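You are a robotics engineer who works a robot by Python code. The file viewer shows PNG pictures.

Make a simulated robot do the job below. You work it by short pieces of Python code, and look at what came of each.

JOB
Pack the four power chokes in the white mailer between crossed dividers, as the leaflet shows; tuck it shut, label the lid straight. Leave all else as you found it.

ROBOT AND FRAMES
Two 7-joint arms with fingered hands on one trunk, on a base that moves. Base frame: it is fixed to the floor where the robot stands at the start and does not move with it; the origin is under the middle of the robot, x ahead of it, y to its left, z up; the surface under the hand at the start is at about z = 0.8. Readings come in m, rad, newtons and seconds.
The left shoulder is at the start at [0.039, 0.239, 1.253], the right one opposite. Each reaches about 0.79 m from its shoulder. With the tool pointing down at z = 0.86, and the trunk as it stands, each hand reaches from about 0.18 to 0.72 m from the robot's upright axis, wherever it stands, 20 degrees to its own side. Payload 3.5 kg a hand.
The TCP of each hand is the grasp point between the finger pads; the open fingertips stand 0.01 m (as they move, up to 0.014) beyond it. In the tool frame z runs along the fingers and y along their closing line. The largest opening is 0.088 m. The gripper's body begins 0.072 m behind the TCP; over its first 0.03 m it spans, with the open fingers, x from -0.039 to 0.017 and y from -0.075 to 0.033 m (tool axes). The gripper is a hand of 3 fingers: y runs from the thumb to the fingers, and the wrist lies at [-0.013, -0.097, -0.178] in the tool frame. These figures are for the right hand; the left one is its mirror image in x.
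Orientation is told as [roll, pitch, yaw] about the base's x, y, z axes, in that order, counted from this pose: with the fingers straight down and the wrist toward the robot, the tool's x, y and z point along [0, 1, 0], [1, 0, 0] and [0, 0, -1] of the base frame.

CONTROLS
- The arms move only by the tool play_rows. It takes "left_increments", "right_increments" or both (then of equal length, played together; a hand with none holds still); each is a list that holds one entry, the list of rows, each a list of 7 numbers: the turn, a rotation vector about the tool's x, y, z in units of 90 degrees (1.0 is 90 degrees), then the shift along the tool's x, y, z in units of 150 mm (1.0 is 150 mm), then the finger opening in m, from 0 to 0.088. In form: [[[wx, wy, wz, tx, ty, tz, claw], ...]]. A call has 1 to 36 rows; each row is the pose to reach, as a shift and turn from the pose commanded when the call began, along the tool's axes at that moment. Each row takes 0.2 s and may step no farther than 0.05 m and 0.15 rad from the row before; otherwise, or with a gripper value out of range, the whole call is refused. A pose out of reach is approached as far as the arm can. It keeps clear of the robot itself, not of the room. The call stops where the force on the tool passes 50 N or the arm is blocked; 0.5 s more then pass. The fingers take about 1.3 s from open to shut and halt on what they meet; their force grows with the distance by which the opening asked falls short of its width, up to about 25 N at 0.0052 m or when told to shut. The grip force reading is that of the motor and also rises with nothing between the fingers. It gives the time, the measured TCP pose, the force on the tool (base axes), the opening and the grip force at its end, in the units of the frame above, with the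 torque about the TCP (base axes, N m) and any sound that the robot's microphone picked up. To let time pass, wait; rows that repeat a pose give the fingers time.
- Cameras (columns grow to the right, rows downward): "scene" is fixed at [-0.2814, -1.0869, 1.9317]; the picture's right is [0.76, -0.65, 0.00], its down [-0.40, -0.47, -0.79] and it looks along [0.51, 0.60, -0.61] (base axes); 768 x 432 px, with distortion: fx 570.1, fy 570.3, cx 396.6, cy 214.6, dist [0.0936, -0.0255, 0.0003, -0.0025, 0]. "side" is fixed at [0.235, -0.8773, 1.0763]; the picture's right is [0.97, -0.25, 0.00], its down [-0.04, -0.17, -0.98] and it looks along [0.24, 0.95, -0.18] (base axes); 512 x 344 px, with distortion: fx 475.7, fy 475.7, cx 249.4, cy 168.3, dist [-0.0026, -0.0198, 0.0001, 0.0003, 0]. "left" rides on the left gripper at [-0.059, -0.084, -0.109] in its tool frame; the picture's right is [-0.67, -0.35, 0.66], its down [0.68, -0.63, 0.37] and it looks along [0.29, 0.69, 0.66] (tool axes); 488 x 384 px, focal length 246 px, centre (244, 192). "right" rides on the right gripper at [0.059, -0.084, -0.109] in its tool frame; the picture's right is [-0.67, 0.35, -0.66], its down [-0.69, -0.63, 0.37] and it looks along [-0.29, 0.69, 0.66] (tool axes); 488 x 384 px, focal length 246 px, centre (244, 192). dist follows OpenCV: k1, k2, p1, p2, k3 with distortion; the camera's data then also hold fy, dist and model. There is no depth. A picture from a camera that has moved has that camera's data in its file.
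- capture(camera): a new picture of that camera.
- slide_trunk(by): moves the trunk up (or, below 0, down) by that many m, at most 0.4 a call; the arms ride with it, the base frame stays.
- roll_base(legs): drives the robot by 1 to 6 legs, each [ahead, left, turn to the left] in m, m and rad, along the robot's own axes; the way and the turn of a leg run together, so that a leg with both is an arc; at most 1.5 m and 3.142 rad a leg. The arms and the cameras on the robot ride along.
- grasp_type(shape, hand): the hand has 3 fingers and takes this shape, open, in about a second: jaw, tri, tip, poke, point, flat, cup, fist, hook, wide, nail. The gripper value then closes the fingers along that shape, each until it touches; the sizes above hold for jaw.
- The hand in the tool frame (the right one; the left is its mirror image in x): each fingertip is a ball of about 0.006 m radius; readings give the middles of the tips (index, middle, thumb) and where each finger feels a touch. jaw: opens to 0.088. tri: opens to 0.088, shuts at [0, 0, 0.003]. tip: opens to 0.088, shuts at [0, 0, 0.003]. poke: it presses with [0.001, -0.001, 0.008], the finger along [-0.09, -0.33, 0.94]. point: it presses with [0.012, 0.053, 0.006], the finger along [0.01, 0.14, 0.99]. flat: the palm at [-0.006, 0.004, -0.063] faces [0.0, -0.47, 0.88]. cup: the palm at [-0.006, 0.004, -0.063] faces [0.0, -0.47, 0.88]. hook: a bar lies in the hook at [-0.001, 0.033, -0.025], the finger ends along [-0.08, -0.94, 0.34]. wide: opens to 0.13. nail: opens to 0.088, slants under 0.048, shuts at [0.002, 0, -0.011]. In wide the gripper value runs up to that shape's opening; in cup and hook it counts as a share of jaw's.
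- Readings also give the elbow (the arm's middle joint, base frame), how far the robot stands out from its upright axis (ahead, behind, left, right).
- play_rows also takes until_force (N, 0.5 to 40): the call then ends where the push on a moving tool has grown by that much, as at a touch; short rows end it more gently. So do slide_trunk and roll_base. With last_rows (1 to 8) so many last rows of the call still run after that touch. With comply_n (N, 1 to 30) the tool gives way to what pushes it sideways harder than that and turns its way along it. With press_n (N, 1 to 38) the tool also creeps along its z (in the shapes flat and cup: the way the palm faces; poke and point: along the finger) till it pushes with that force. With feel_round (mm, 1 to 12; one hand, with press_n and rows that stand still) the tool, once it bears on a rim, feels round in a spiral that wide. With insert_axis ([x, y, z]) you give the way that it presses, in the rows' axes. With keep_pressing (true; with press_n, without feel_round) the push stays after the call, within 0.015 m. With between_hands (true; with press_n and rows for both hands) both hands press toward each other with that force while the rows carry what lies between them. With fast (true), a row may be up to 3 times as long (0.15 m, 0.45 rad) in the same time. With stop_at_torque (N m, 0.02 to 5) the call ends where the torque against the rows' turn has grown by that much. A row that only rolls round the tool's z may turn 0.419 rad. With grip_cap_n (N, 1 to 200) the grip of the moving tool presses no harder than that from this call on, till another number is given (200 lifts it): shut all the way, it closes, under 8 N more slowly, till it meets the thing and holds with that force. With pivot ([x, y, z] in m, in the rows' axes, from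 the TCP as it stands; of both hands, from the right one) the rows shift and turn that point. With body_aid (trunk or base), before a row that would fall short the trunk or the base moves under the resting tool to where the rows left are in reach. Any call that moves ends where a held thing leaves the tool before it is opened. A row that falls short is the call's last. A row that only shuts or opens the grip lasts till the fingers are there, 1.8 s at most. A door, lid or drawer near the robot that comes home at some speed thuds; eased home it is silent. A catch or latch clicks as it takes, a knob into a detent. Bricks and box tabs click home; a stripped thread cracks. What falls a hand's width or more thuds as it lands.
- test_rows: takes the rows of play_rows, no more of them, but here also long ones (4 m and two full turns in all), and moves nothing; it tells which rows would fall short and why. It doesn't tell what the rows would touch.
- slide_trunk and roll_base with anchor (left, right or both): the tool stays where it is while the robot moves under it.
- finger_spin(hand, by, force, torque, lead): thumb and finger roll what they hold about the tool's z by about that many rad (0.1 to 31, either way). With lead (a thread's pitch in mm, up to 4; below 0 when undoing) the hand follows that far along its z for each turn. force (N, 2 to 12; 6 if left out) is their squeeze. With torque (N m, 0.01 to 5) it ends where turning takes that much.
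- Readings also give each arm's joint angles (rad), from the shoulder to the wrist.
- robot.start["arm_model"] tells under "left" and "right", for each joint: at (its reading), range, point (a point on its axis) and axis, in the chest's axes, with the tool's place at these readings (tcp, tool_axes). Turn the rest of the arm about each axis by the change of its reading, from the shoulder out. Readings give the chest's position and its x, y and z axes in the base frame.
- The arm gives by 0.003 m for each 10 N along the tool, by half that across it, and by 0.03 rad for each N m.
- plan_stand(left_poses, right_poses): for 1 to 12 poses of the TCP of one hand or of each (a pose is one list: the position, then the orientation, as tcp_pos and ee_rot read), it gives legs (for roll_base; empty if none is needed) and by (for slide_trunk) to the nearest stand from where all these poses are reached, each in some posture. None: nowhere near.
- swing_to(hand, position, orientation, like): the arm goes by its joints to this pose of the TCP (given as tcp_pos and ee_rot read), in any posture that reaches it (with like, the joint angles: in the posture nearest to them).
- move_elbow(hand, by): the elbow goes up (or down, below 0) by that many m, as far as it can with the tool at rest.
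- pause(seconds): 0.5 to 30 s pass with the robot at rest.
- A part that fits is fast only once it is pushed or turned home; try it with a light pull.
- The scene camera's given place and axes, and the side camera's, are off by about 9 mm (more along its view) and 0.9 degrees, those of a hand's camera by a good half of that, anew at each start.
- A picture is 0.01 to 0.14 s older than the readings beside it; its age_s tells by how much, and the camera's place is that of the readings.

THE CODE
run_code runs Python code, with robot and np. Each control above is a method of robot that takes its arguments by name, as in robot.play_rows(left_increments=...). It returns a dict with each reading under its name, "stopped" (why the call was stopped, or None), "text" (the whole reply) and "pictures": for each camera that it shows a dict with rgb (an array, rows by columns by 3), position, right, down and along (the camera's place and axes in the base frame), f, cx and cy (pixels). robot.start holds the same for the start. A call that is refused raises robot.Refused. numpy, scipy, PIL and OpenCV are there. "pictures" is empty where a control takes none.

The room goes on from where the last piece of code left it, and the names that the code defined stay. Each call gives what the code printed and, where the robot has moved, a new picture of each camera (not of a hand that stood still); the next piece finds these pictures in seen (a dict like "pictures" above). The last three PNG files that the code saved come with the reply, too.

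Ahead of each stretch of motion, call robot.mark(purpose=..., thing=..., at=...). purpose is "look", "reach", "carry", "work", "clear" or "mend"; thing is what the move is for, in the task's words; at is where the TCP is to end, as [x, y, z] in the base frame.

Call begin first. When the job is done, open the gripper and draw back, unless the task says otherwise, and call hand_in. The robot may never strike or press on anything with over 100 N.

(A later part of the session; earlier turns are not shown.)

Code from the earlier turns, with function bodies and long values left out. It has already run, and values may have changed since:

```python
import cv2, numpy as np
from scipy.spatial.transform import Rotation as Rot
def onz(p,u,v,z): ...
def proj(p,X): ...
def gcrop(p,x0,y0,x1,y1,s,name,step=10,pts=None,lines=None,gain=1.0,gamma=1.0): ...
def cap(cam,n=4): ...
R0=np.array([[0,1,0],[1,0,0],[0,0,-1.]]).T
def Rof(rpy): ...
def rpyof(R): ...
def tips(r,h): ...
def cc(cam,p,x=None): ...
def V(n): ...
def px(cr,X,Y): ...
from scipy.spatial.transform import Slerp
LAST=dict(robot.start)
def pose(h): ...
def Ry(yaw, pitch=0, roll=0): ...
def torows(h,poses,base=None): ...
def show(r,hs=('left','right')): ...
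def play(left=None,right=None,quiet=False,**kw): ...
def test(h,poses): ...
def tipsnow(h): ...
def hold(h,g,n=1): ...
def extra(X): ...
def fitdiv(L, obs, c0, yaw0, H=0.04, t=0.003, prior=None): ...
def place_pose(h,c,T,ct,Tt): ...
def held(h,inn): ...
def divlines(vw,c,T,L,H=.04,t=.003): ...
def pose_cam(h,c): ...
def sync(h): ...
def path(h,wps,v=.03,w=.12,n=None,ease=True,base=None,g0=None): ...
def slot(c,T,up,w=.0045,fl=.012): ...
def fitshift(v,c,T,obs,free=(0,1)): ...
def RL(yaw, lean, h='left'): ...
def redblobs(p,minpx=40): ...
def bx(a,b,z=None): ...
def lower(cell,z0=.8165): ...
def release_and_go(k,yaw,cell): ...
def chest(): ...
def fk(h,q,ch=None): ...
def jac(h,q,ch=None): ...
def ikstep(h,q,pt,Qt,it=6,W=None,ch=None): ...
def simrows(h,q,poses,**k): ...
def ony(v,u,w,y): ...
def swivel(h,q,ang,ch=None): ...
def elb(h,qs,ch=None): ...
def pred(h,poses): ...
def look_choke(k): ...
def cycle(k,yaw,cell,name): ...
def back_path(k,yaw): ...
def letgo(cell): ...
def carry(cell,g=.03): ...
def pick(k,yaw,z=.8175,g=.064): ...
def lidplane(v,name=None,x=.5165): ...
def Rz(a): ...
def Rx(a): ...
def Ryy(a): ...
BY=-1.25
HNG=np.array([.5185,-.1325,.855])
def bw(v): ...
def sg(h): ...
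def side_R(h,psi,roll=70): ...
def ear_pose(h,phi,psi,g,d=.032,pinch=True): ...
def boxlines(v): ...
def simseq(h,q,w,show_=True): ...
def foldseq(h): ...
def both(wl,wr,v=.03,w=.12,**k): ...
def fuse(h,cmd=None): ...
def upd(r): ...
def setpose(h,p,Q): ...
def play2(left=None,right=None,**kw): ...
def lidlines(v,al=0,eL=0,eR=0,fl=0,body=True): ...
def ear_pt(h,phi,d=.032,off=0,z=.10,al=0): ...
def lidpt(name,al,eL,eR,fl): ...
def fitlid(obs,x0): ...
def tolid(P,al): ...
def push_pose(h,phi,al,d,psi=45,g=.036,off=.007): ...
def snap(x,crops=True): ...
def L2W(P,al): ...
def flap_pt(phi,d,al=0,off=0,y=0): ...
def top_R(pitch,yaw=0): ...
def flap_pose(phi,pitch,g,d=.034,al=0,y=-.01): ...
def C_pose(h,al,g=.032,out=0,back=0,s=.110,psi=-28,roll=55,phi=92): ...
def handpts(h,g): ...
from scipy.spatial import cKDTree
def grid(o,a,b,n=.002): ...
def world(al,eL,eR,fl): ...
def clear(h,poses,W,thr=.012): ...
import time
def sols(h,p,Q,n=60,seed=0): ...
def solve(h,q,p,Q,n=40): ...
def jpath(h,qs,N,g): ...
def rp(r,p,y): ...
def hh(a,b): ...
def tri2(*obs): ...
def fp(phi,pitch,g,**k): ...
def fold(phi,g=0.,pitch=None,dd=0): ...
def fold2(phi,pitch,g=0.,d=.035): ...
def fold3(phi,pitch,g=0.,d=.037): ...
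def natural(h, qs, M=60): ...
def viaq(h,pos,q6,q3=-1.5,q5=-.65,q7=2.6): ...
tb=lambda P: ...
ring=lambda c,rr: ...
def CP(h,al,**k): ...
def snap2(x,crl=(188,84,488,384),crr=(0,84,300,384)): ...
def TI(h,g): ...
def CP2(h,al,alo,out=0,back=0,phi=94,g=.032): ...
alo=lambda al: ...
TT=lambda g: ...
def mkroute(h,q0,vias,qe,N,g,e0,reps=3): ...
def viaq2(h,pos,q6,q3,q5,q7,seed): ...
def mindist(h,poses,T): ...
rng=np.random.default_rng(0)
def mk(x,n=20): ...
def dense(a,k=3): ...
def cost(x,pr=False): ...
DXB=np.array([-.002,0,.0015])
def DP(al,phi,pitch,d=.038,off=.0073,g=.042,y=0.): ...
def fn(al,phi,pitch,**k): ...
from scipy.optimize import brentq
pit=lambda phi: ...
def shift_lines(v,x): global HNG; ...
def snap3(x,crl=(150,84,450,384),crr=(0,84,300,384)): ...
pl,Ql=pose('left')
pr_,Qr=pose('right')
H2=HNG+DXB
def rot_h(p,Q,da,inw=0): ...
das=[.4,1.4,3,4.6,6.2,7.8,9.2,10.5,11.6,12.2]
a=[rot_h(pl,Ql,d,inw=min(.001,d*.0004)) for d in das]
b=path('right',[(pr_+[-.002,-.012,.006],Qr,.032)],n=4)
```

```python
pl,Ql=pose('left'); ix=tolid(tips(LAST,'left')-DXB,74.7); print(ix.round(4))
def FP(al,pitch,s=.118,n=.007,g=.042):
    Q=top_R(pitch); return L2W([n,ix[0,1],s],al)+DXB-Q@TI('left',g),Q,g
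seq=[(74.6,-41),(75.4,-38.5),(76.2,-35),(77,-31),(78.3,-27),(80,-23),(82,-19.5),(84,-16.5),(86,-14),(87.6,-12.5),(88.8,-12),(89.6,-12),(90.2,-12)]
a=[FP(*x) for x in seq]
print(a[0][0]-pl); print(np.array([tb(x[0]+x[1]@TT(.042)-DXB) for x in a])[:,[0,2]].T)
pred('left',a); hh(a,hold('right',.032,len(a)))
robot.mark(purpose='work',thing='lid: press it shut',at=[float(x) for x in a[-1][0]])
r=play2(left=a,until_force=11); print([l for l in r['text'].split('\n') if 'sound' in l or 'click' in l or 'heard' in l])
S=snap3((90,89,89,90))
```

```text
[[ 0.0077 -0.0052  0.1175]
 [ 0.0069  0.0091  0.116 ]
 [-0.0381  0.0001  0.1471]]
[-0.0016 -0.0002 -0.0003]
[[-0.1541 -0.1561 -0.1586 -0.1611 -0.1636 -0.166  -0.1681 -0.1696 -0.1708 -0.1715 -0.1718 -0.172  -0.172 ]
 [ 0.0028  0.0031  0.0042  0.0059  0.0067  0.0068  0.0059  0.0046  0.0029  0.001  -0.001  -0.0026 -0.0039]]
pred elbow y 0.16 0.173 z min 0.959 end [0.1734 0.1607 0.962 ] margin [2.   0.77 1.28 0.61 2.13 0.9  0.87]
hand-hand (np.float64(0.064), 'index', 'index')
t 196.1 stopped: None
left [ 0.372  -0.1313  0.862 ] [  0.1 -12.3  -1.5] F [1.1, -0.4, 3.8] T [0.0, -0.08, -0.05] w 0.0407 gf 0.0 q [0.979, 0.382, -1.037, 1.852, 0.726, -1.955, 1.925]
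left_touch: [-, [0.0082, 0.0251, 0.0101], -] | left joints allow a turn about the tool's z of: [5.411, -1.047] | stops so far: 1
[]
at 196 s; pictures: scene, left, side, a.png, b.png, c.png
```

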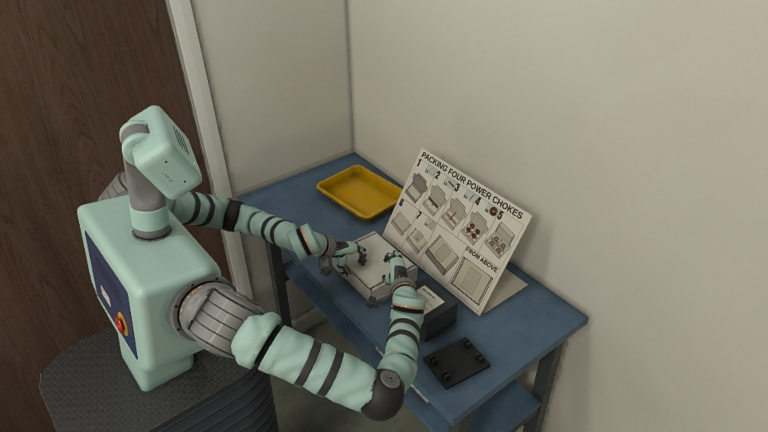

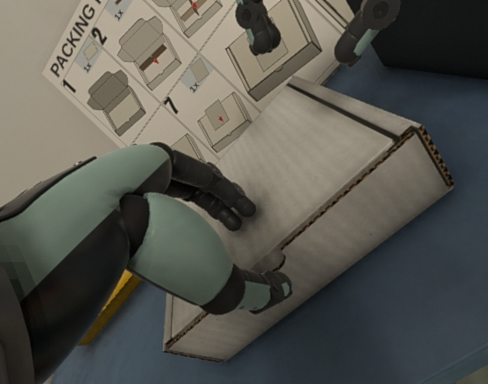

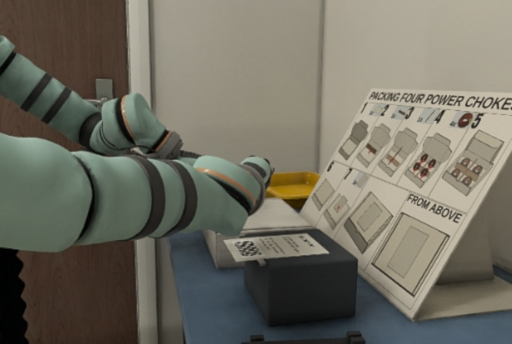

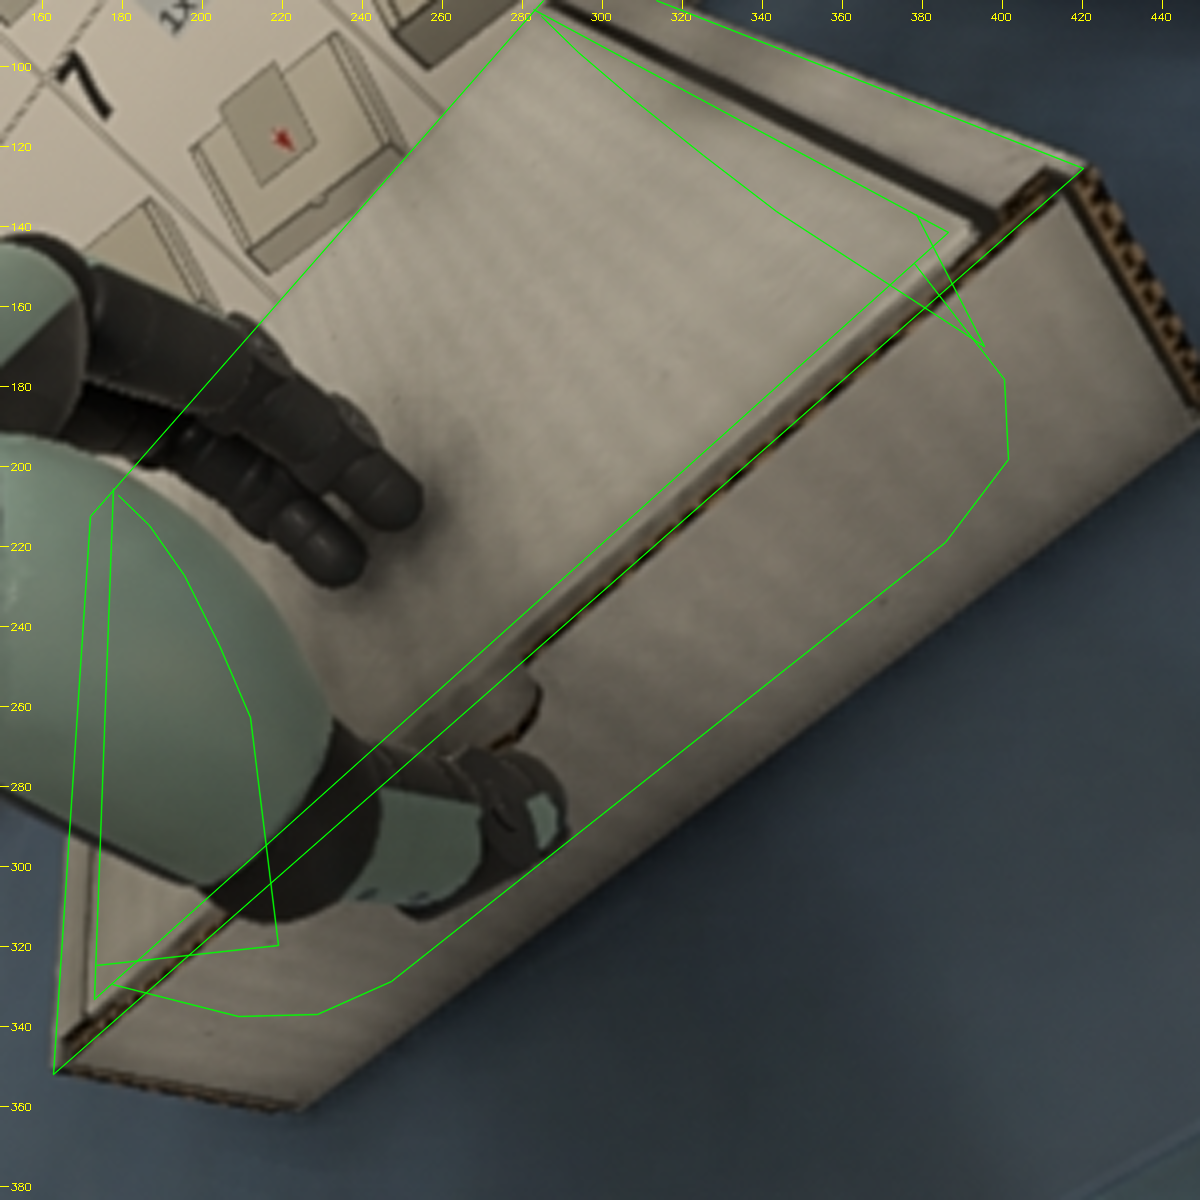

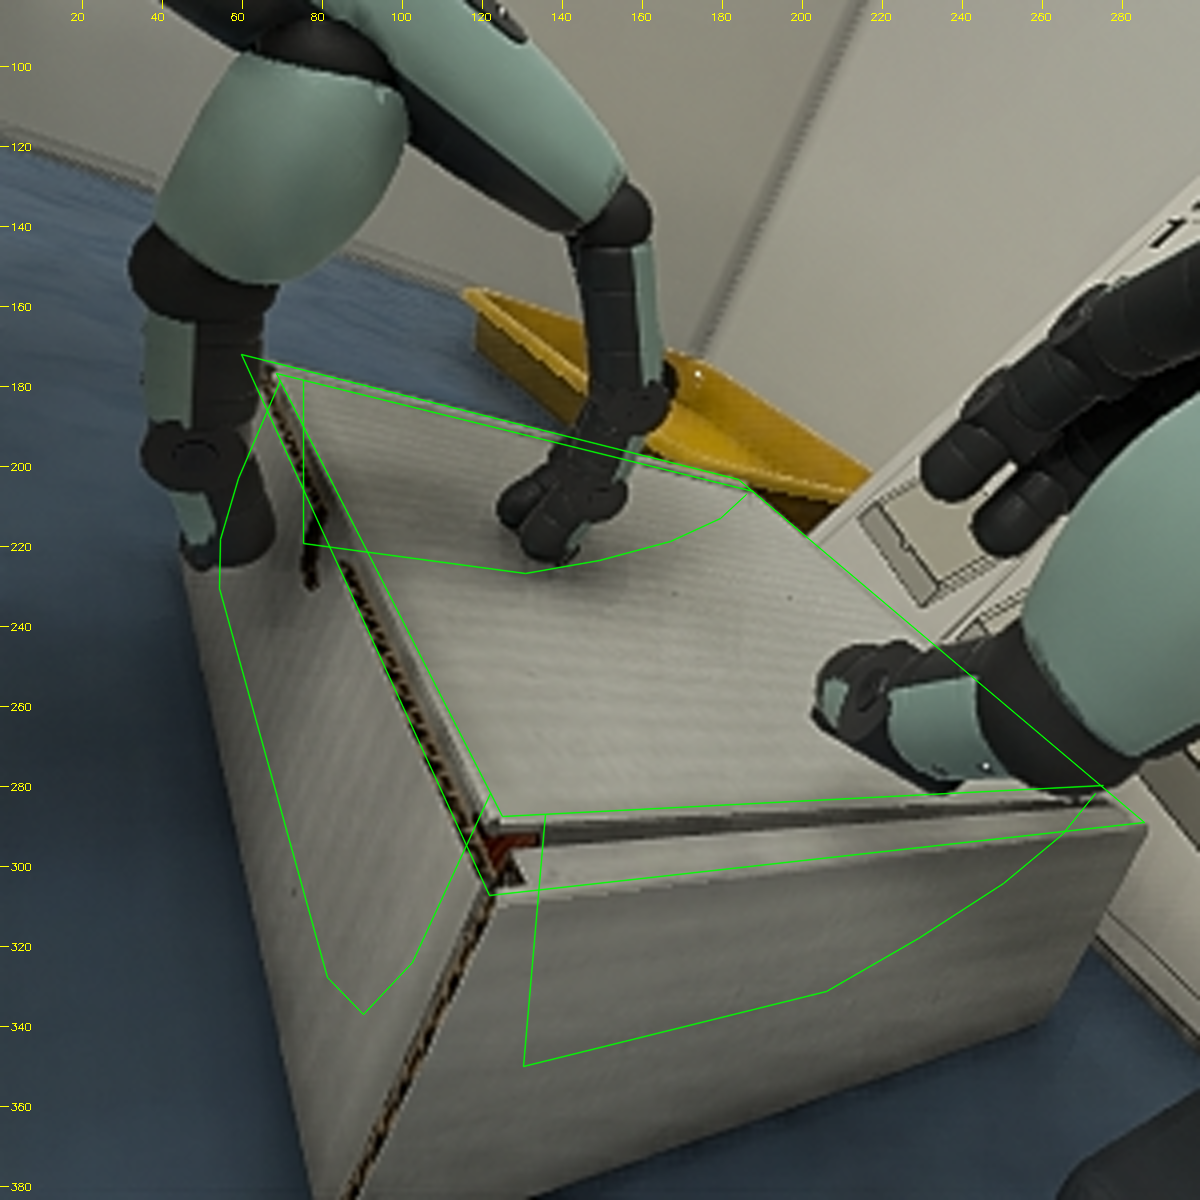

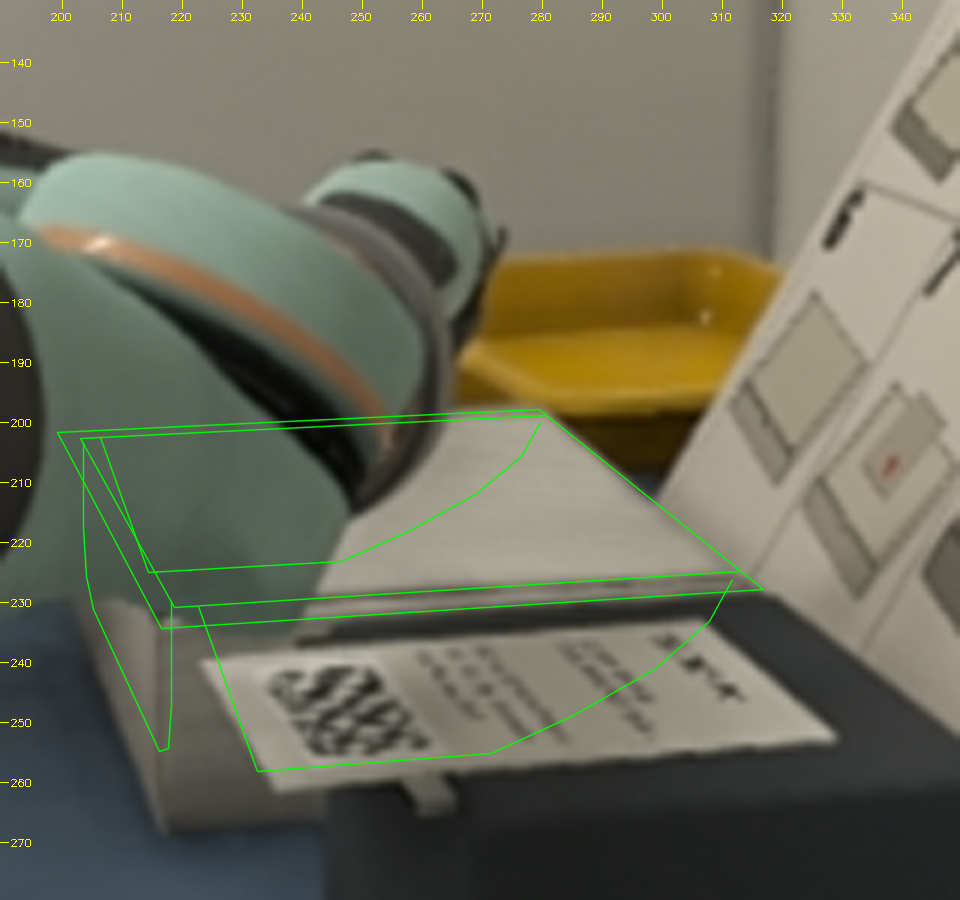

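```python
a=[FP(x,-12) for x in (90.7,91.2,91.6)]
robot.mark(purpose='work',thing='lid: press it home',at=[float(x) for x in a[-1][0]])
r=play2(left=a,until_force=7)
Sx=cap('right',2); gcrop(Sx,100,250,300,330,6,'b.png')
pl,Ql=pose('left')
a=[(pl+[0,0,z],Ql,.042) for z in (.002,.005,.010,.014)]
robot.mark(purpose='clear',thing='lid',at=[float(x) for x in a[-1][0]])
r=play2(left=a)
S={c:cap(c) for c in ['left','right']}
gcrop(S['right'],100,250,300,330,6,'c.png'); gcrop(S['left'],150,60,470,384,3,'a.png',step=20)
```

```text
t 197.0 stopped: None
left [ 0.3709 -0.1294  0.8581] [  0.1 -11.8  -1. ] F [0.8, -0.9, 4.2] T [0.0, -0.12, -0.03] w 0.0405 gf 0.0 q [0.972, 0.377, -1.035, 1.843, 0.728, -1.957, 1.929]
left_touch: [-, [0.0078, 0.025, 0.0099], -] | left joints allow a turn about the tool's z of: [5.411, -1.047] | stops so far: 1
t 198.1 stopped: None
left [ 0.3715 -0.1302  0.8697] [  0.1 -11.6  -1. ] F [-0.1, -0.2, 0.4] T [-0.02, -0.01, 0.01] w 0.041 gf 0.0 q [0.977, 0.37, -1.004, 1.864, 0.763, -2.004, 1.925]
left joints allow a turn about the tool's z of: [5.411, -0.873] | stops so far: 1
at 198 s; pictures: scene, left, side, b.png, c.png, a.png
```

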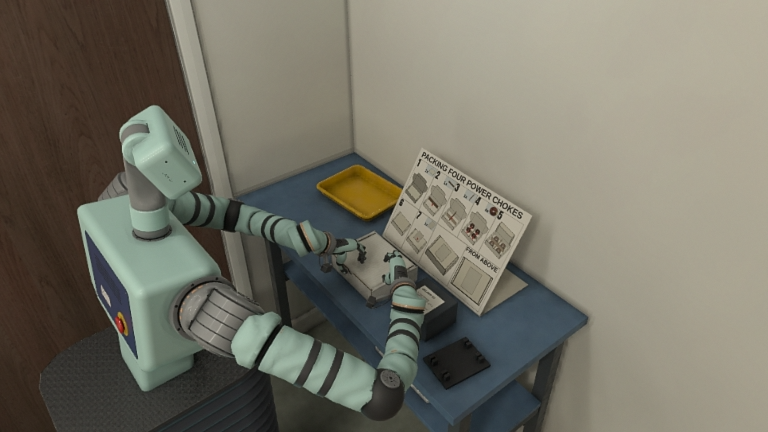

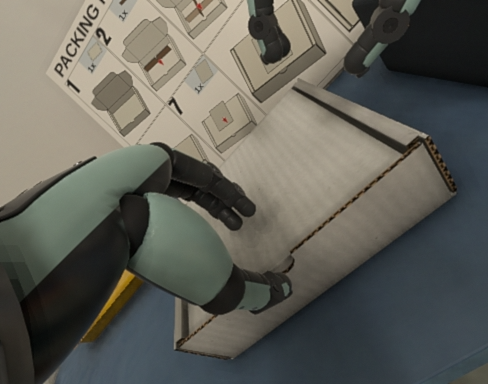

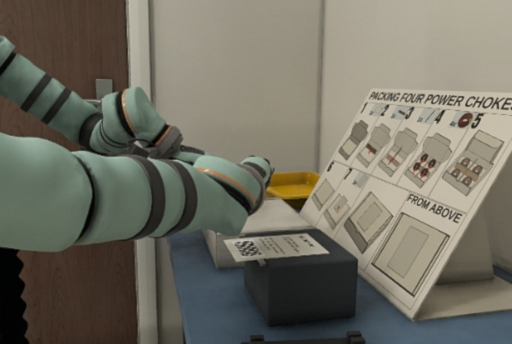

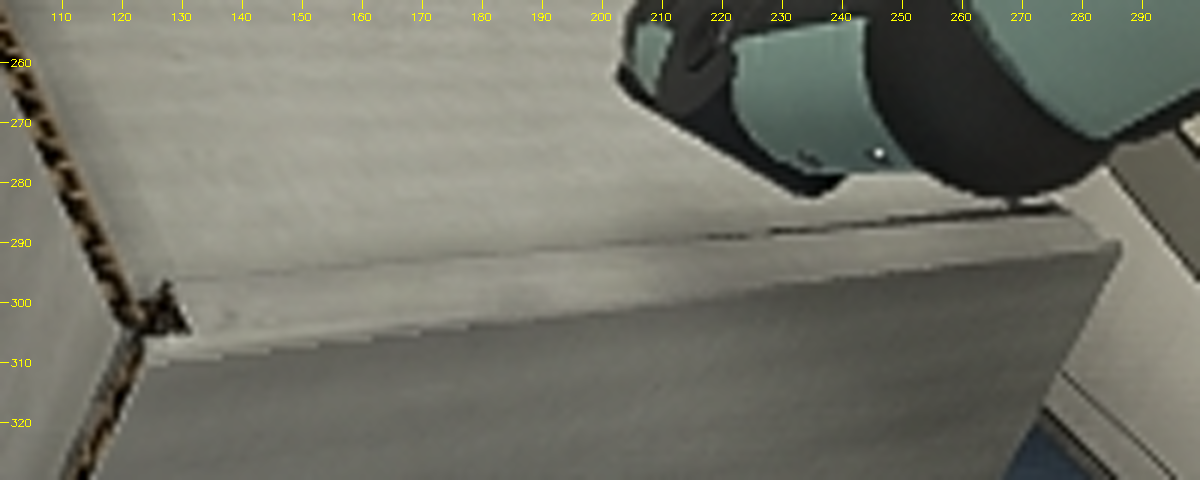

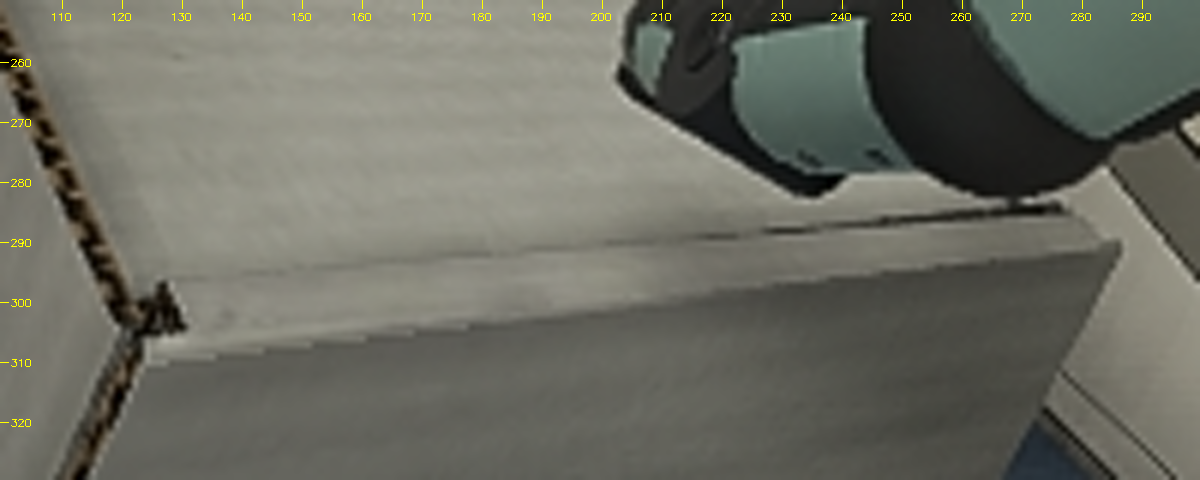

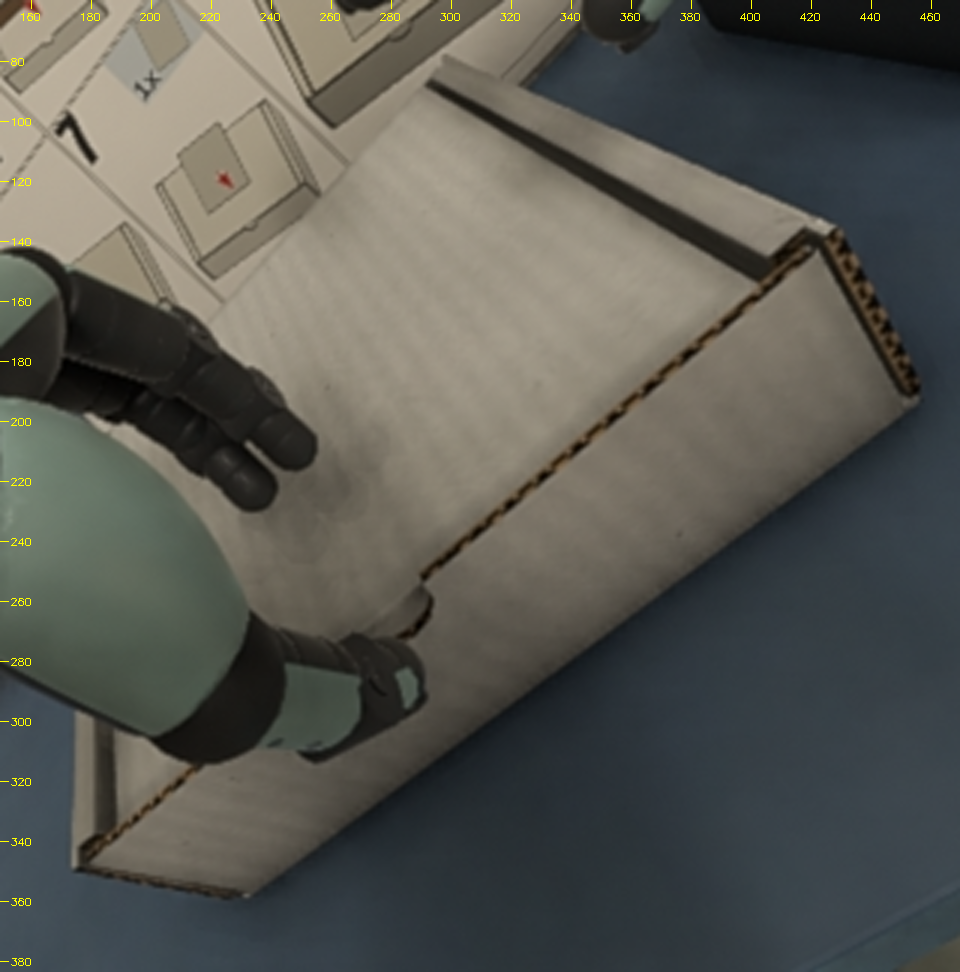

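```python
def world2():
    W={}; A_=np.array
    W['box']=L2W(np.vstack([grid([-.158,-.1,.0],A_([.158,0,0]),A_([0,.2,0])),grid([-.158,-.1,-.054],A_([0,.2,0]),A_([0,0,.054]))]+[grid([-.158,y,-.054],A_([.158,0,0]),A_([0,0,.054])) for y in(-.1,.1)]),0)
    W['label']=grid([.3535,-.3913,.875],A_([.1145,0,0]),A_([0,.0763,0]))
    W['disp']=np.vstack([grid([.381,-.412,.873],A_([.112,0,0]),A_([0,.118,0]),.004),grid([.386,-.294,.8],A_([.107,0,0]),A_([0,0,.073]),.004),grid([.384,-.412,.8],A_([0,.118,0]),A_([0,0,.073]),.004)])
    W['leaflet']=grid([.556,-.442,.8],A_([.008,.42,0]),A_([.152,0,.265]),.005)
    W['table']=np.vstack([grid([.289,-.66,.799],A_([.3,0,0]),A_([0,1.,0]),.005),grid([.289,-.66,.74],A_([0,1.,0]),A_([0,0,.06]),.005)])
    return {k:cKDTree(v) for k,v in W.items()}
W2=world2()
LR=lambda pitch,yaw=0:Rz(yaw)@Ryy(pitch)@R0
for pt in(-85,-80,-75):
    print(pt); clear('right',[(np.array([.3645,-.3533,.8755]),LR(pt),.02)],W2,thr=.03)
for pt,z in((-72,.877),(-66,.877),(-60,.875),(-50,.873)):
    print(pt,z); clear('right',[(np.array([.396,-.131,z]),LR(pt),0.)],W2,thr=.03)
for q,E in sorted(sols('right',np.array([.3645,-.3533,.8755]),LR(-78),40),key=lambda x:x[1][2])[::3]: print('   ',q.round(2),E.round(3))
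print()
for q,E in sorted(sols('right',np.array([.396,-.131,.877]),LR(-64),40),key=lambda x:x[1][2])[::3]: print('   ',q.round(2),E.round(3))
Ss=cap('scene'); gcrop(Ss,300,220,560,432,5,'a.png',step=20)
```

```text
-85
right {('middle', 'label'): (0.0087, 0), ('index', 'label'): (0.0085, 0), ('thumb', 'label'): (0.0073, 0), ('middle', 'disp'): (0.0144, 0), ('index', 'disp'): (0.0143, 0), ('thumb', 'disp'): (0.011, 0), ('camera', 'table'): (0.0247, 0), ('wrist', 'table'): (0.0223, 0)}
-80
right {('middle', 'label'): (0.0083, 0), ('index', 'label'): (0.0081, 0), ('thumb', 'label'): (0.0064, 0), ('middle', 'disp'): (0.0133, 0), ('index', 'disp'): (0.0132, 0), ('thumb', 'disp'): (0.0124, 0)}
-75
right {('middle', 'label'): (0.0077, 0), ('index', 'label'): (0.0075, 0), ('thumb', 'label'): (0.0054, 0), ('middle', 'disp'): (0.0122, 0), ('index', 'disp'): (0.0121, 0), ('thumb', 'disp'): (0.0139, 0)}
-72 0.877
right {('middle', 'box'): (0.0193, 0), ('index', 'box'): (0.0193, 0), ('thumb', 'box'): (0.0013, 0), ('camera', 'table'): (0.0167, 0), ('wrist', 'table'): (0.0275, 0)}
-66 0.877
right {('middle', 'box'): (0.0188, 0), ('index', 'box'): (0.0188, 0), ('thumb', 'box'): (0.0052, 0)}
-60 0.875
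right {('middle', 'box'): (0.0162, 0), ('index', 'box'): (0.0162, 0), ('thumb', 'box'): (0.005, 0)}
-50 0.873
right {('middle', 'box'): (0.0132, 0), ('index', 'box'): (0.0132, 0), ('thumb', 'box'): (0.0032, 0)}
    [-0.09  0.05 -0.05  1.8  -0.02  0.5  -0.2 ] [-0.115 -0.374  0.845]
    [-0.08  0.11 -0.1   1.8   0.16  0.52 -0.36] [-0.114 -0.391  0.846]
    [-0.07 -0.17  0.14  1.8  -0.68  0.56  0.3 ] [-0.11  -0.313  0.848]
    [-0.05  0.27 -0.24  1.8   0.56  0.62 -0.71] [-0.106 -0.436  0.853]
    [ 0.    0.46 -0.41  1.81  0.85  0.8  -0.99] [-0.086 -0.485  0.869]
    [ 0.02  0.51 -0.45  1.81 -1.79 -0.86  2.55] [-0.079 -0.496  0.874]
    [ 0.1   0.64 -0.6   1.81  1.02  1.04 -1.18] [-0.056 -0.526  0.892]
    [ 0.41  0.91 -1.08  1.83 -1.07 -1.55  2.64] [ 0.023 -0.574  0.951]

    [ 0.26 -0.   -0.66  1.66 -1.38 -0.86  1.75] [-0.018 -0.337  0.847]
    [ 0.32  0.07 -0.74  1.66  1.36  0.97 -1.87] [ 0.001 -0.356  0.85 ]
    [ 0.11 -0.22 -0.47  1.65  1.08  0.54 -1.66] [-0.059 -0.28   0.853]
    [ 0.38  0.13 -0.81  1.66 -1.16 -1.08  1.83] [ 0.018 -0.371  0.855]
    [ 0.68  0.35 -1.17  1.68 -0.7  -1.57  2.11] [ 0.103 -0.414  0.9  ]
    [ 0.84  0.4  -1.36  1.68 -0.46 -1.8   2.3 ] [ 0.142 -0.419  0.932]
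at 198 s; pictures: a.png
```

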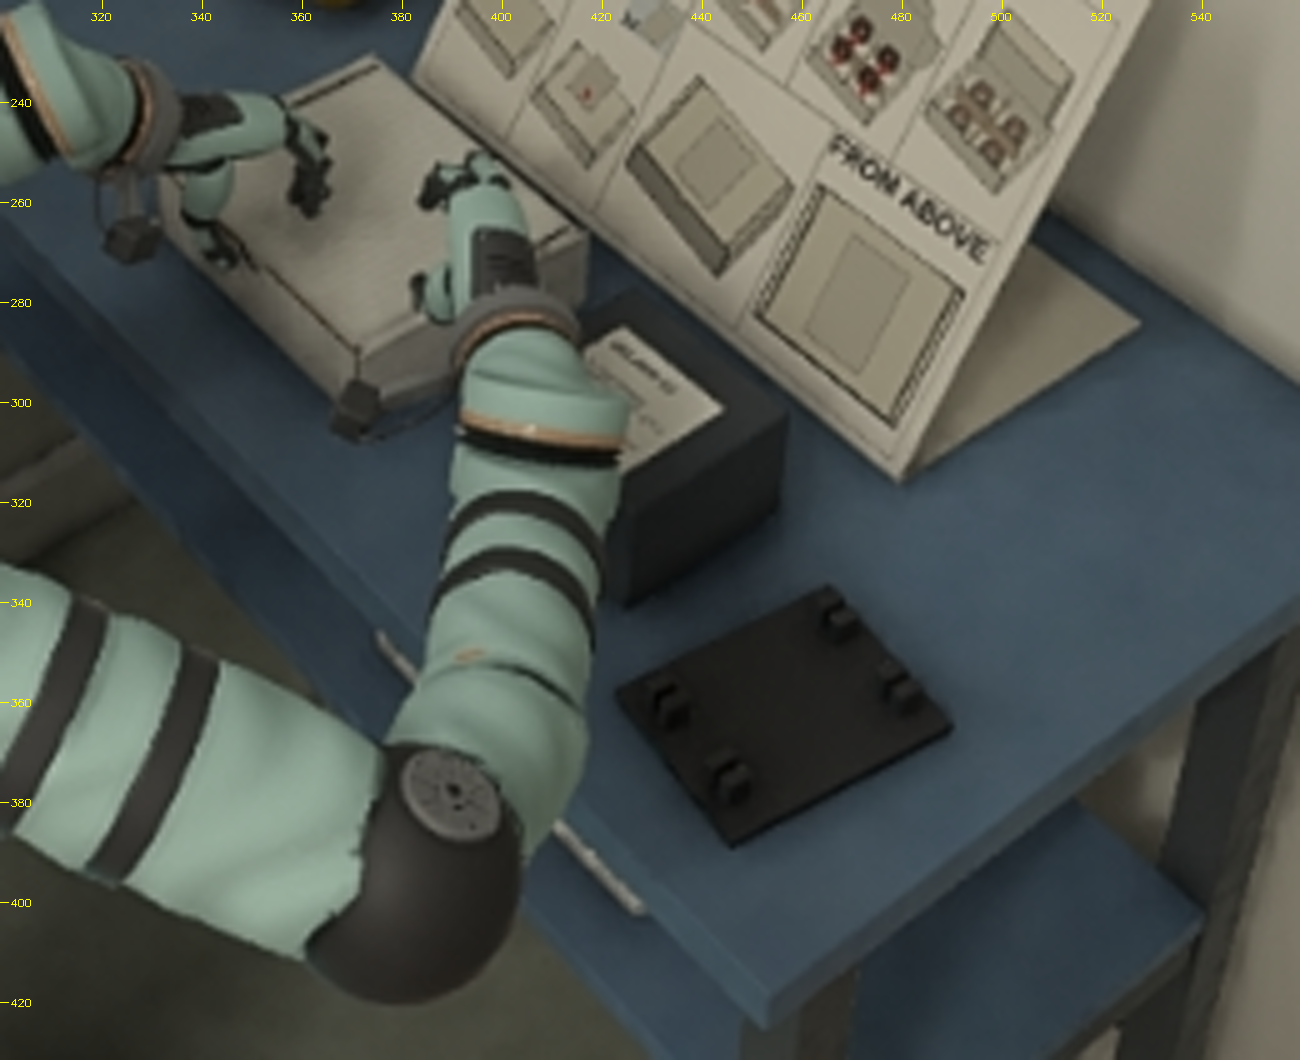

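```python
Sl=cap('left',1); pl,Ql=pose('left'); vl=cc('left',Sl)
def view_at(h,v,p,Q):
    p0_,Q0_=pose(h); T=Q@Q0_.T; u=dict(v); u['position']=p+T@(np.array(v['position'])-p0_)
    for k in('right','down','along'): u[k]=T@np.array(v[k])
    return u
pts={'labFL':(.386,-.093,.86),'labFR':(.386,-.169,.86),'labBL':(.5,-.095,.857),'labBR':(.5,-.171,.857),'boxFL':(.362,-.03,.855),'boxFR':(.358,-.23,.855),'boxBL':(.52,-.032,.855),'boxBR':(.516,-.232,.855),'dispF':(.354,-.353,.875),'dispB':(.468,-.353,.875)}
pW=np.array([.487,-.125,.93])
for yaw,pt in((-45,0),(-60,0),(-75,0),(-60,12),(-75,15),(-90,15)):
    Q=Ry(yaw,pt); u=view_at('left',vl,pW,Q); print(yaw,pt,np.round(u['position'],3),{k:tuple(proj(u,np.array(P))[0].round().astype(int).tolist()) for k,P in pts.items()})
    hh([(np.array([.487,-.131,.866]),Q,0.)],[(np.array([.396,-.131,.88]),LR(-64),0.02)]); q=solve('left',LAST['left_joint angles'],pW,Q); print('    q',q.round(2),elb('left',q[None])[0].round(3))
v=cc('scene',Ss); print([onz(v,376,347,z).round(3) for z in(.77,.7,.3)],[onz(v,429,402,z).round(3) for z in(.77,.7,.3)])
```

```text
-45 0 [ 0.389 -0.11   1.039] {'labFL': (503, 372), 'labFR': (492, 211), 'labBL': (291, 301), 'labBR': (306, 209), 'boxFL': (626, 630), 'boxFR': (557, 109), 'boxBL': (256, 381), 'boxBR': (302, 151), 'dispF': (545, -75), 'dispB': (356, 20)}
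hand-hand (np.float64(0.025), 'camera', 'index')
    q [ 1.35  0.5  -0.95  1.25  1.47 -1.25  0.51] [0.235 0.164 1.08 ]
-60 0 [ 0.397 -0.085  1.039] {'labFL': (513, 311), 'labFR': (455, 173), 'labBL': (300, 307), 'labBR': (294, 214), 'boxFL': (719, 541), 'boxFR': (475, 85), 'boxBL': (282, 408), 'boxBR': (278, 164), 'dispF': (422, -34), 'dispB': (301, 51)}
hand-hand (np.float64(0.04), 'camera', 'index')
    q [ 1.39  0.49 -0.97  1.13  1.73 -1.22  0.09] [0.238 0.159 1.089]
-75 0 [ 0.41  -0.063  1.039] {'labFL': (501, 251), 'labFR': (415, 149), 'labBL': (310, 311), 'labBR': (283, 222), 'boxFL': (745, 407), 'boxFR': (409, 80), 'boxBL': (317, 429), 'boxBR': (258, 181), 'dispF': (342, 4), 'dispB': (258, 82)}
hand-hand (np.float64(0.061), 'thumb', 'index')
    q [ 1.43  0.44 -0.97  0.95  1.98 -1.31 -0.3 ] [0.242 0.141 1.097]
-60 12 [ 0.409 -0.106  1.053] {'labFL': (479, 284), 'labFR': (433, 160), 'labBL': (292, 289), 'labBR': (280, 199), 'boxFL': (606, 434), 'boxFR': (453, 71), 'boxBL': (280, 377), 'boxBR': (259, 147), 'dispF': (406, -69), 'dispB': (277, 20)}
hand-hand (np.float64(0.05), 'camera', 'middle')
    q [ 1.47  0.34 -0.9   0.89  1.74 -1.52  0.14] [0.244 0.108 1.1  ]
-75 15 [ 0.418 -0.093  1.056] {'labFL': (464, 229), 'labFR': (393, 133), 'labBL': (299, 287), 'labBR': (266, 204), 'boxFL': (613, 331), 'boxFR': (386, 57), 'boxBL': (312, 383), 'boxBR': (234, 161), 'dispF': (315, -43), 'dispB': (224, 46)}
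hand-hand (np.float64(0.063), 'thumb', 'index')
    q [ 1.54  0.26 -0.91  0.67  1.89 -1.61 -0.19] [0.244 0.077 1.116]
-90 15 [ 0.429 -0.076  1.056] {'labFL': (444, 186), 'labFR': (356, 120), 'labBL': (310, 287), 'labBR': (258, 214), 'boxFL': (603, 243), 'boxFR': (332, 61), 'boxBL': (348, 386), 'boxBR': (219, 182), 'dispF': (252, -3), 'dispB': (188, 83)}
hand-hand (np.float64(0.061), 'index', 'middle')
    q [ 1.61  0.17 -0.93  0.43  2.03 -1.68 -0.55] [0.24  0.047 1.131]
[array([ 0.297, -0.325,  0.77 ]), array([ 0.332, -0.279,  0.7  ]), array([ 0.532, -0.016,  0.3  ])] [array([ 0.293, -0.53 ,  0.77 ]), array([ 0.328, -0.496,  0.7  ]), array([ 0.526, -0.304,  0.3  ])]
at 198 s; pictures: none, as the robot has not moved
```

```python
h='right'; q0=np.array(LAST['right_joint angles']); p0,Q0=pose(h); e0=p0-fk(h,q0)[0]
pG=np.array([.333,-.3533,.8755]); QG=LR(-78,-.3); gG=.024
Wall=cKDTree(np.vstack([W2[k].data for k in('box','label','disp','table')]))
sl=Slerp([0,1],Rot.from_matrix([Q0,QG])); print(np.degrees(Rot.from_matrix(Q0.T@QG).magnitude()),mindist(h,[(p0,Q0,.032)],Wall))
def mk(x,n=20):
    return path(h,[(np.array([.375,-.25,.925])+x[0:3]*.02,Rot.from_rotvec(x[3:6]*.25).as_matrix()@sl(.15).as_matrix(),gG),(np.array([.325,-.32,.91])+x[6:9]*.02,Rot.from_rotvec(x[9:12]*.25).as_matrix()@sl(.6).as_matrix(),gG),(pG+[-.012,0,.001],QG,gG),(pG,QG,gG,.008)],v=.025,w=.1,n=n)
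def cost(x,pr=False):
    a=mk(x); o=simrows(h,q0,[(y[0]-e0,y[1],y[2]) for y in a],it=2); E=elb(h,o); d=mindist(h,dense(a[1:17],2),Wall)
    L=np.linalg.norm(np.diff([y[0] for y in a],axis=0),axis=1).sum(); Rr=sum(Rot.from_matrix(u[1].T@v[1]).magnitude() for u,v in zip(a,a[1:])); dq=np.abs(np.diff(o,axis=0))
    c=3*L+.5*Rr+30*np.maximum(0,.02-d).sum()+2*max(0,dq.max()-.25)+5*max(0,o[-1,5]+1.2)+5*max(0,o[:,6].max()-2.7)+10*max(0,E[-1,2]-.97)
    if pr: print('elbow y',E[:,1].min().round(3),'L',L.round(3),'R',round(Rr,2),'d',d.min().round(4),'dq',dq.max().round(2),o[-1].round(2),E[-1].round(3))
    return c
mu=np.zeros(12); sd=np.ones(12)*.6; t0=time.time(); best=(cost(mu,True),mu)
while time.time()-t0<55:
    X=mu+sd*rng.normal(size=(30,12)); C=np.array([cost(x) for x in X]); i=np.argsort(C)[:7]; mu=X[i].mean(0); sd=.7*sd+.3*X[i].std(0)+.005
    if C[i[0]]<best[0]: best=(C[i[0]],X[i[0]])
print(best[0],sd.mean()); cost(best[1],True); b=mk(best[1],22)
o=simrows(h,q0,[(y[0]-e0,y[1],y[2]) for y in b],it=3); d=mindist(h,b,Wall)
for i in range(len(b)): print('  ',b[i][0].round(3),np.degrees(rpyof(b[i][1])).round(0),o[i].round(2),elb(h,o[i:i+1])[0].round(3),d[i].round(4))
for sw in (-.08,.08):
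    o=simrows(h,swivel(h,q0,sw),[(y[0]-e0,y[1],y[2]) for y in b],it=3); print(sw,o[-1].round(2),'max step',np.abs(np.diff(o,axis=0)).max().round(2))
```

```text
72.525751446643 [0.028]
elbow y -0.603 L 0.188 R 1.25 d 0.0242 dq 0.16 [-0.16 -0.29  0.2   1.88 -0.93  0.66  0.45] [-0.132 -0.279  0.859]
1.2147455126121018 0.20863024365336466
elbow y -0.617 L 0.174 R 1.38 d 0.0215 dq 0.17 [ 0.12  0.78 -0.77  1.9  -1.39 -1.26  2.52] [-0.052 -0.556  0.914]
   [ 0.406 -0.229  0.907] [ 27. -41.  37.] [ 0.77  1.02 -0.92  1.7  -0.35  0.29  1.65] [ 0.105 -0.58   1.024] 0.0306
   [ 0.402 -0.233  0.907] [ 25. -41.  36.] [ 0.76  1.05 -0.92  1.76 -0.33  0.2   1.67] [ 0.099 -0.587  1.029] 0.0322
   [ 0.395 -0.24   0.908] [ 23. -40.  34.] [ 0.74  1.1  -0.93  1.85 -0.31  0.06  1.71] [ 0.091 -0.596  1.036] 0.0353
   [ 0.389 -0.247  0.909] [ 20. -39.  31.] [ 0.73  1.14 -0.94  1.94 -0.28 -0.09  1.75] [ 0.084 -0.604  1.044] 0.0354
   [ 0.383 -0.254  0.909] [ 17. -38.  29.] [ 0.73  1.18 -0.97  2.02 -0.24 -0.24  1.78] [ 0.079 -0.609  1.051] 0.034
   [ 0.377 -0.261  0.909] [ 14. -38.  27.] [ 0.73  1.21 -0.99  2.09 -0.19 -0.39  1.8 ] [ 0.075 -0.614  1.057] 0.0321
   [ 0.371 -0.267  0.909] [ 11. -37.  25.] [ 0.72  1.22 -1.    2.15 -0.14 -0.54  1.8 ] [ 0.072 -0.616  1.06 ] 0.0315
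   [ 0.365 -0.272  0.909] [ 10. -40.  22.] [ 0.63  1.2  -0.94  2.19 -0.22 -0.63  1.84] [ 0.059 -0.617  1.044] 0.0319
   [ 0.36  -0.277  0.909] [  8. -43.  20.] [ 0.54  1.16 -0.89  2.21 -0.31 -0.71  1.87] [ 0.045 -0.615  1.027] 0.0318
   [ 0.355 -0.281  0.908] [  7. -46.  18.] [ 0.46  1.12 -0.86  2.23 -0.41 -0.79  1.9 ] [ 0.032 -0.612  1.009] 0.0293
   [ 0.35  -0.285  0.907] [  6. -49.  15.] [ 0.39  1.07 -0.83  2.24 -0.5  -0.86  1.93] [ 0.019 -0.607  0.992] 0.0271
   [ 0.345 -0.289  0.905] [  5. -53.  13.] [ 0.33  1.02 -0.82  2.24 -0.61 -0.91  1.96] [ 0.006 -0.601  0.976] 0.0254
   [ 0.34  -0.294  0.904] [  5. -56.  10.] [ 0.28  0.97 -0.81  2.23 -0.71 -0.97  1.99] [-0.007 -0.593  0.962] 0.0241
   [ 0.336 -0.3    0.902] [  4. -59.   7.] [ 0.23  0.93 -0.8   2.21 -0.82 -1.02  2.04] [-0.019 -0.585  0.949] 0.023
   [ 0.332 -0.306  0.9  ] [  4. -62.   4.] [ 0.19  0.88 -0.8   2.19 -0.93 -1.07  2.09] [-0.03  -0.577  0.937] 0.0224
   [ 0.328 -0.318  0.895] [  3. -66.   3.] [ 0.15  0.86 -0.8   2.14 -1.07 -1.1   2.19] [-0.041 -0.574  0.932] 0.0229
   [ 0.325 -0.334  0.887] [  2. -70.   2.] [ 0.12  0.85 -0.79  2.07 -1.21 -1.15  2.33] [-0.051 -0.572  0.929] 0.0259
   [ 0.322 -0.348  0.88 ] [  1. -74.   1.] [ 0.1   0.83 -0.78  1.99 -1.32 -1.22  2.45] [-0.058 -0.567  0.924] 0.0243
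   [ 0.321 -0.353  0.876] [  0. -78.  -0.] [ 0.09  0.79 -0.78  1.93 -1.39 -1.29  2.52] [-0.059 -0.559  0.917] 0.0242
   [ 0.326 -0.353  0.876] [  0. -78.  -0.] [ 0.1   0.79 -0.78  1.92 -1.39 -1.28  2.52] [-0.056 -0.558  0.916] 0.02
   [ 0.331 -0.353  0.876] [  0. -78.  -0.] [ 0.12  0.78 -0.78  1.9  -1.38 -1.27  2.52] [-0.052 -0.557  0.915] 0.0161
   [ 0.333 -0.353  0.875] [  0. -78.  -0.] [ 0.12  0.78 -0.78  1.9  -1.38 -1.27  2.52] [-0.051 -0.557  0.915] 0.0148
-0.08 [ 0.16  0.81 -0.84  1.9  -1.32 -1.34  2.54] max step 0.15
0.08 [ 0.08  0.74 -0.72  1.9  -1.45 -1.2   2.51] max step 0.16
at 198 s; pictures: none, as the robot has not moved
```

```python
pl,Ql=pose('left'); pW=np.array([.470,-.120,.935]); QW=Ry(-75,5); sl2=Slerp([0,1],Rot.from_matrix([Ql,QW]))
a=path('left',[(pl+[.002,.002,.028],sl2(.1).as_matrix(),.042,.012),(np.array([.42,-.12,.925]),sl2(.55).as_matrix(),0.),(pW,QW,0.)],v=.02,w=.08,n=len(b))
pred('left',a); hh(a,b); clear('left',a[2:],W2,thr=.02)
o=simrows('left',LAST['left_joint angles'],a,it=3); print(o[-1].round(2))
robot.mark(purpose='reach',thing='label on the dispenser',at=[float(x) for x in b[-1][0]])
r=play2(left=a,right=b); print(LAST['left_elbow'],LAST['right_elbow'])
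S={c:cap(c) for c in ['left','right','side']}
LAB0=np.array([(0.3537,-0.315,.875),(0.3534,-0.3913,.875),(0.4674,-0.3912,.875),(0.4682,-0.3154,.875),(0.3537,-0.315,.875)])
gcrop(S['left'],228,0,488,384,3,'a.png',step=20,lines=[proj(cc('left',S['left']),LAB0)])
gcrop(S['right'],100,120,340,320,5,'b.png',step=20,lines=[proj(cc('right',S['right']),LAB0)])
gcrop(S['side'],170,190,350,300,6,'c.png',lines=[proj(cc('side',S['side']),LAB0)])
```

```text
pred elbow y 0.139 0.203 z min 0.967 end [0.2384 0.1391 1.0823] margin [1.59 0.77 1.56 0.61 1.02 0.87 1.09]
hand-hand (np.float64(0.064), 'index', 'index')
left {}
[ 1.38  0.41 -0.82  1.04  1.85 -1.51 -0.12]
t 203.0 stopped: None
left [ 0.469  -0.1203  0.9331] [  0.2   4.8 -75.1] F [0.2, 0.4, 0.1] T [0.01, -0.02, 0.02] w 0.0 gf 10.3 q [1.37, 0.422, -0.819, 1.058, 1.841, -1.508, -0.119]
right [ 0.3339 -0.353   0.8751] [ -1.  -77.9   0.7] F [1.0, 0.4, 0.4] T [0.0, -0.01, -0.01] w 0.0238 gf 0.0 q [0.147, 0.808, -0.819, 1.906, -1.342, -1.312, 2.527]
left joints allow a turn about the tool's z of: [0.524, -2.443] | right joints allow a turn about the tool's z of: [1.92, -4.887] | stops so far: 1
[0.2335, 0.1415, 1.0785] [-0.0477, -0.5632, 0.9207]
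at 204 s; pictures: scene, right, left, side, a.png, b.png, c.png
```

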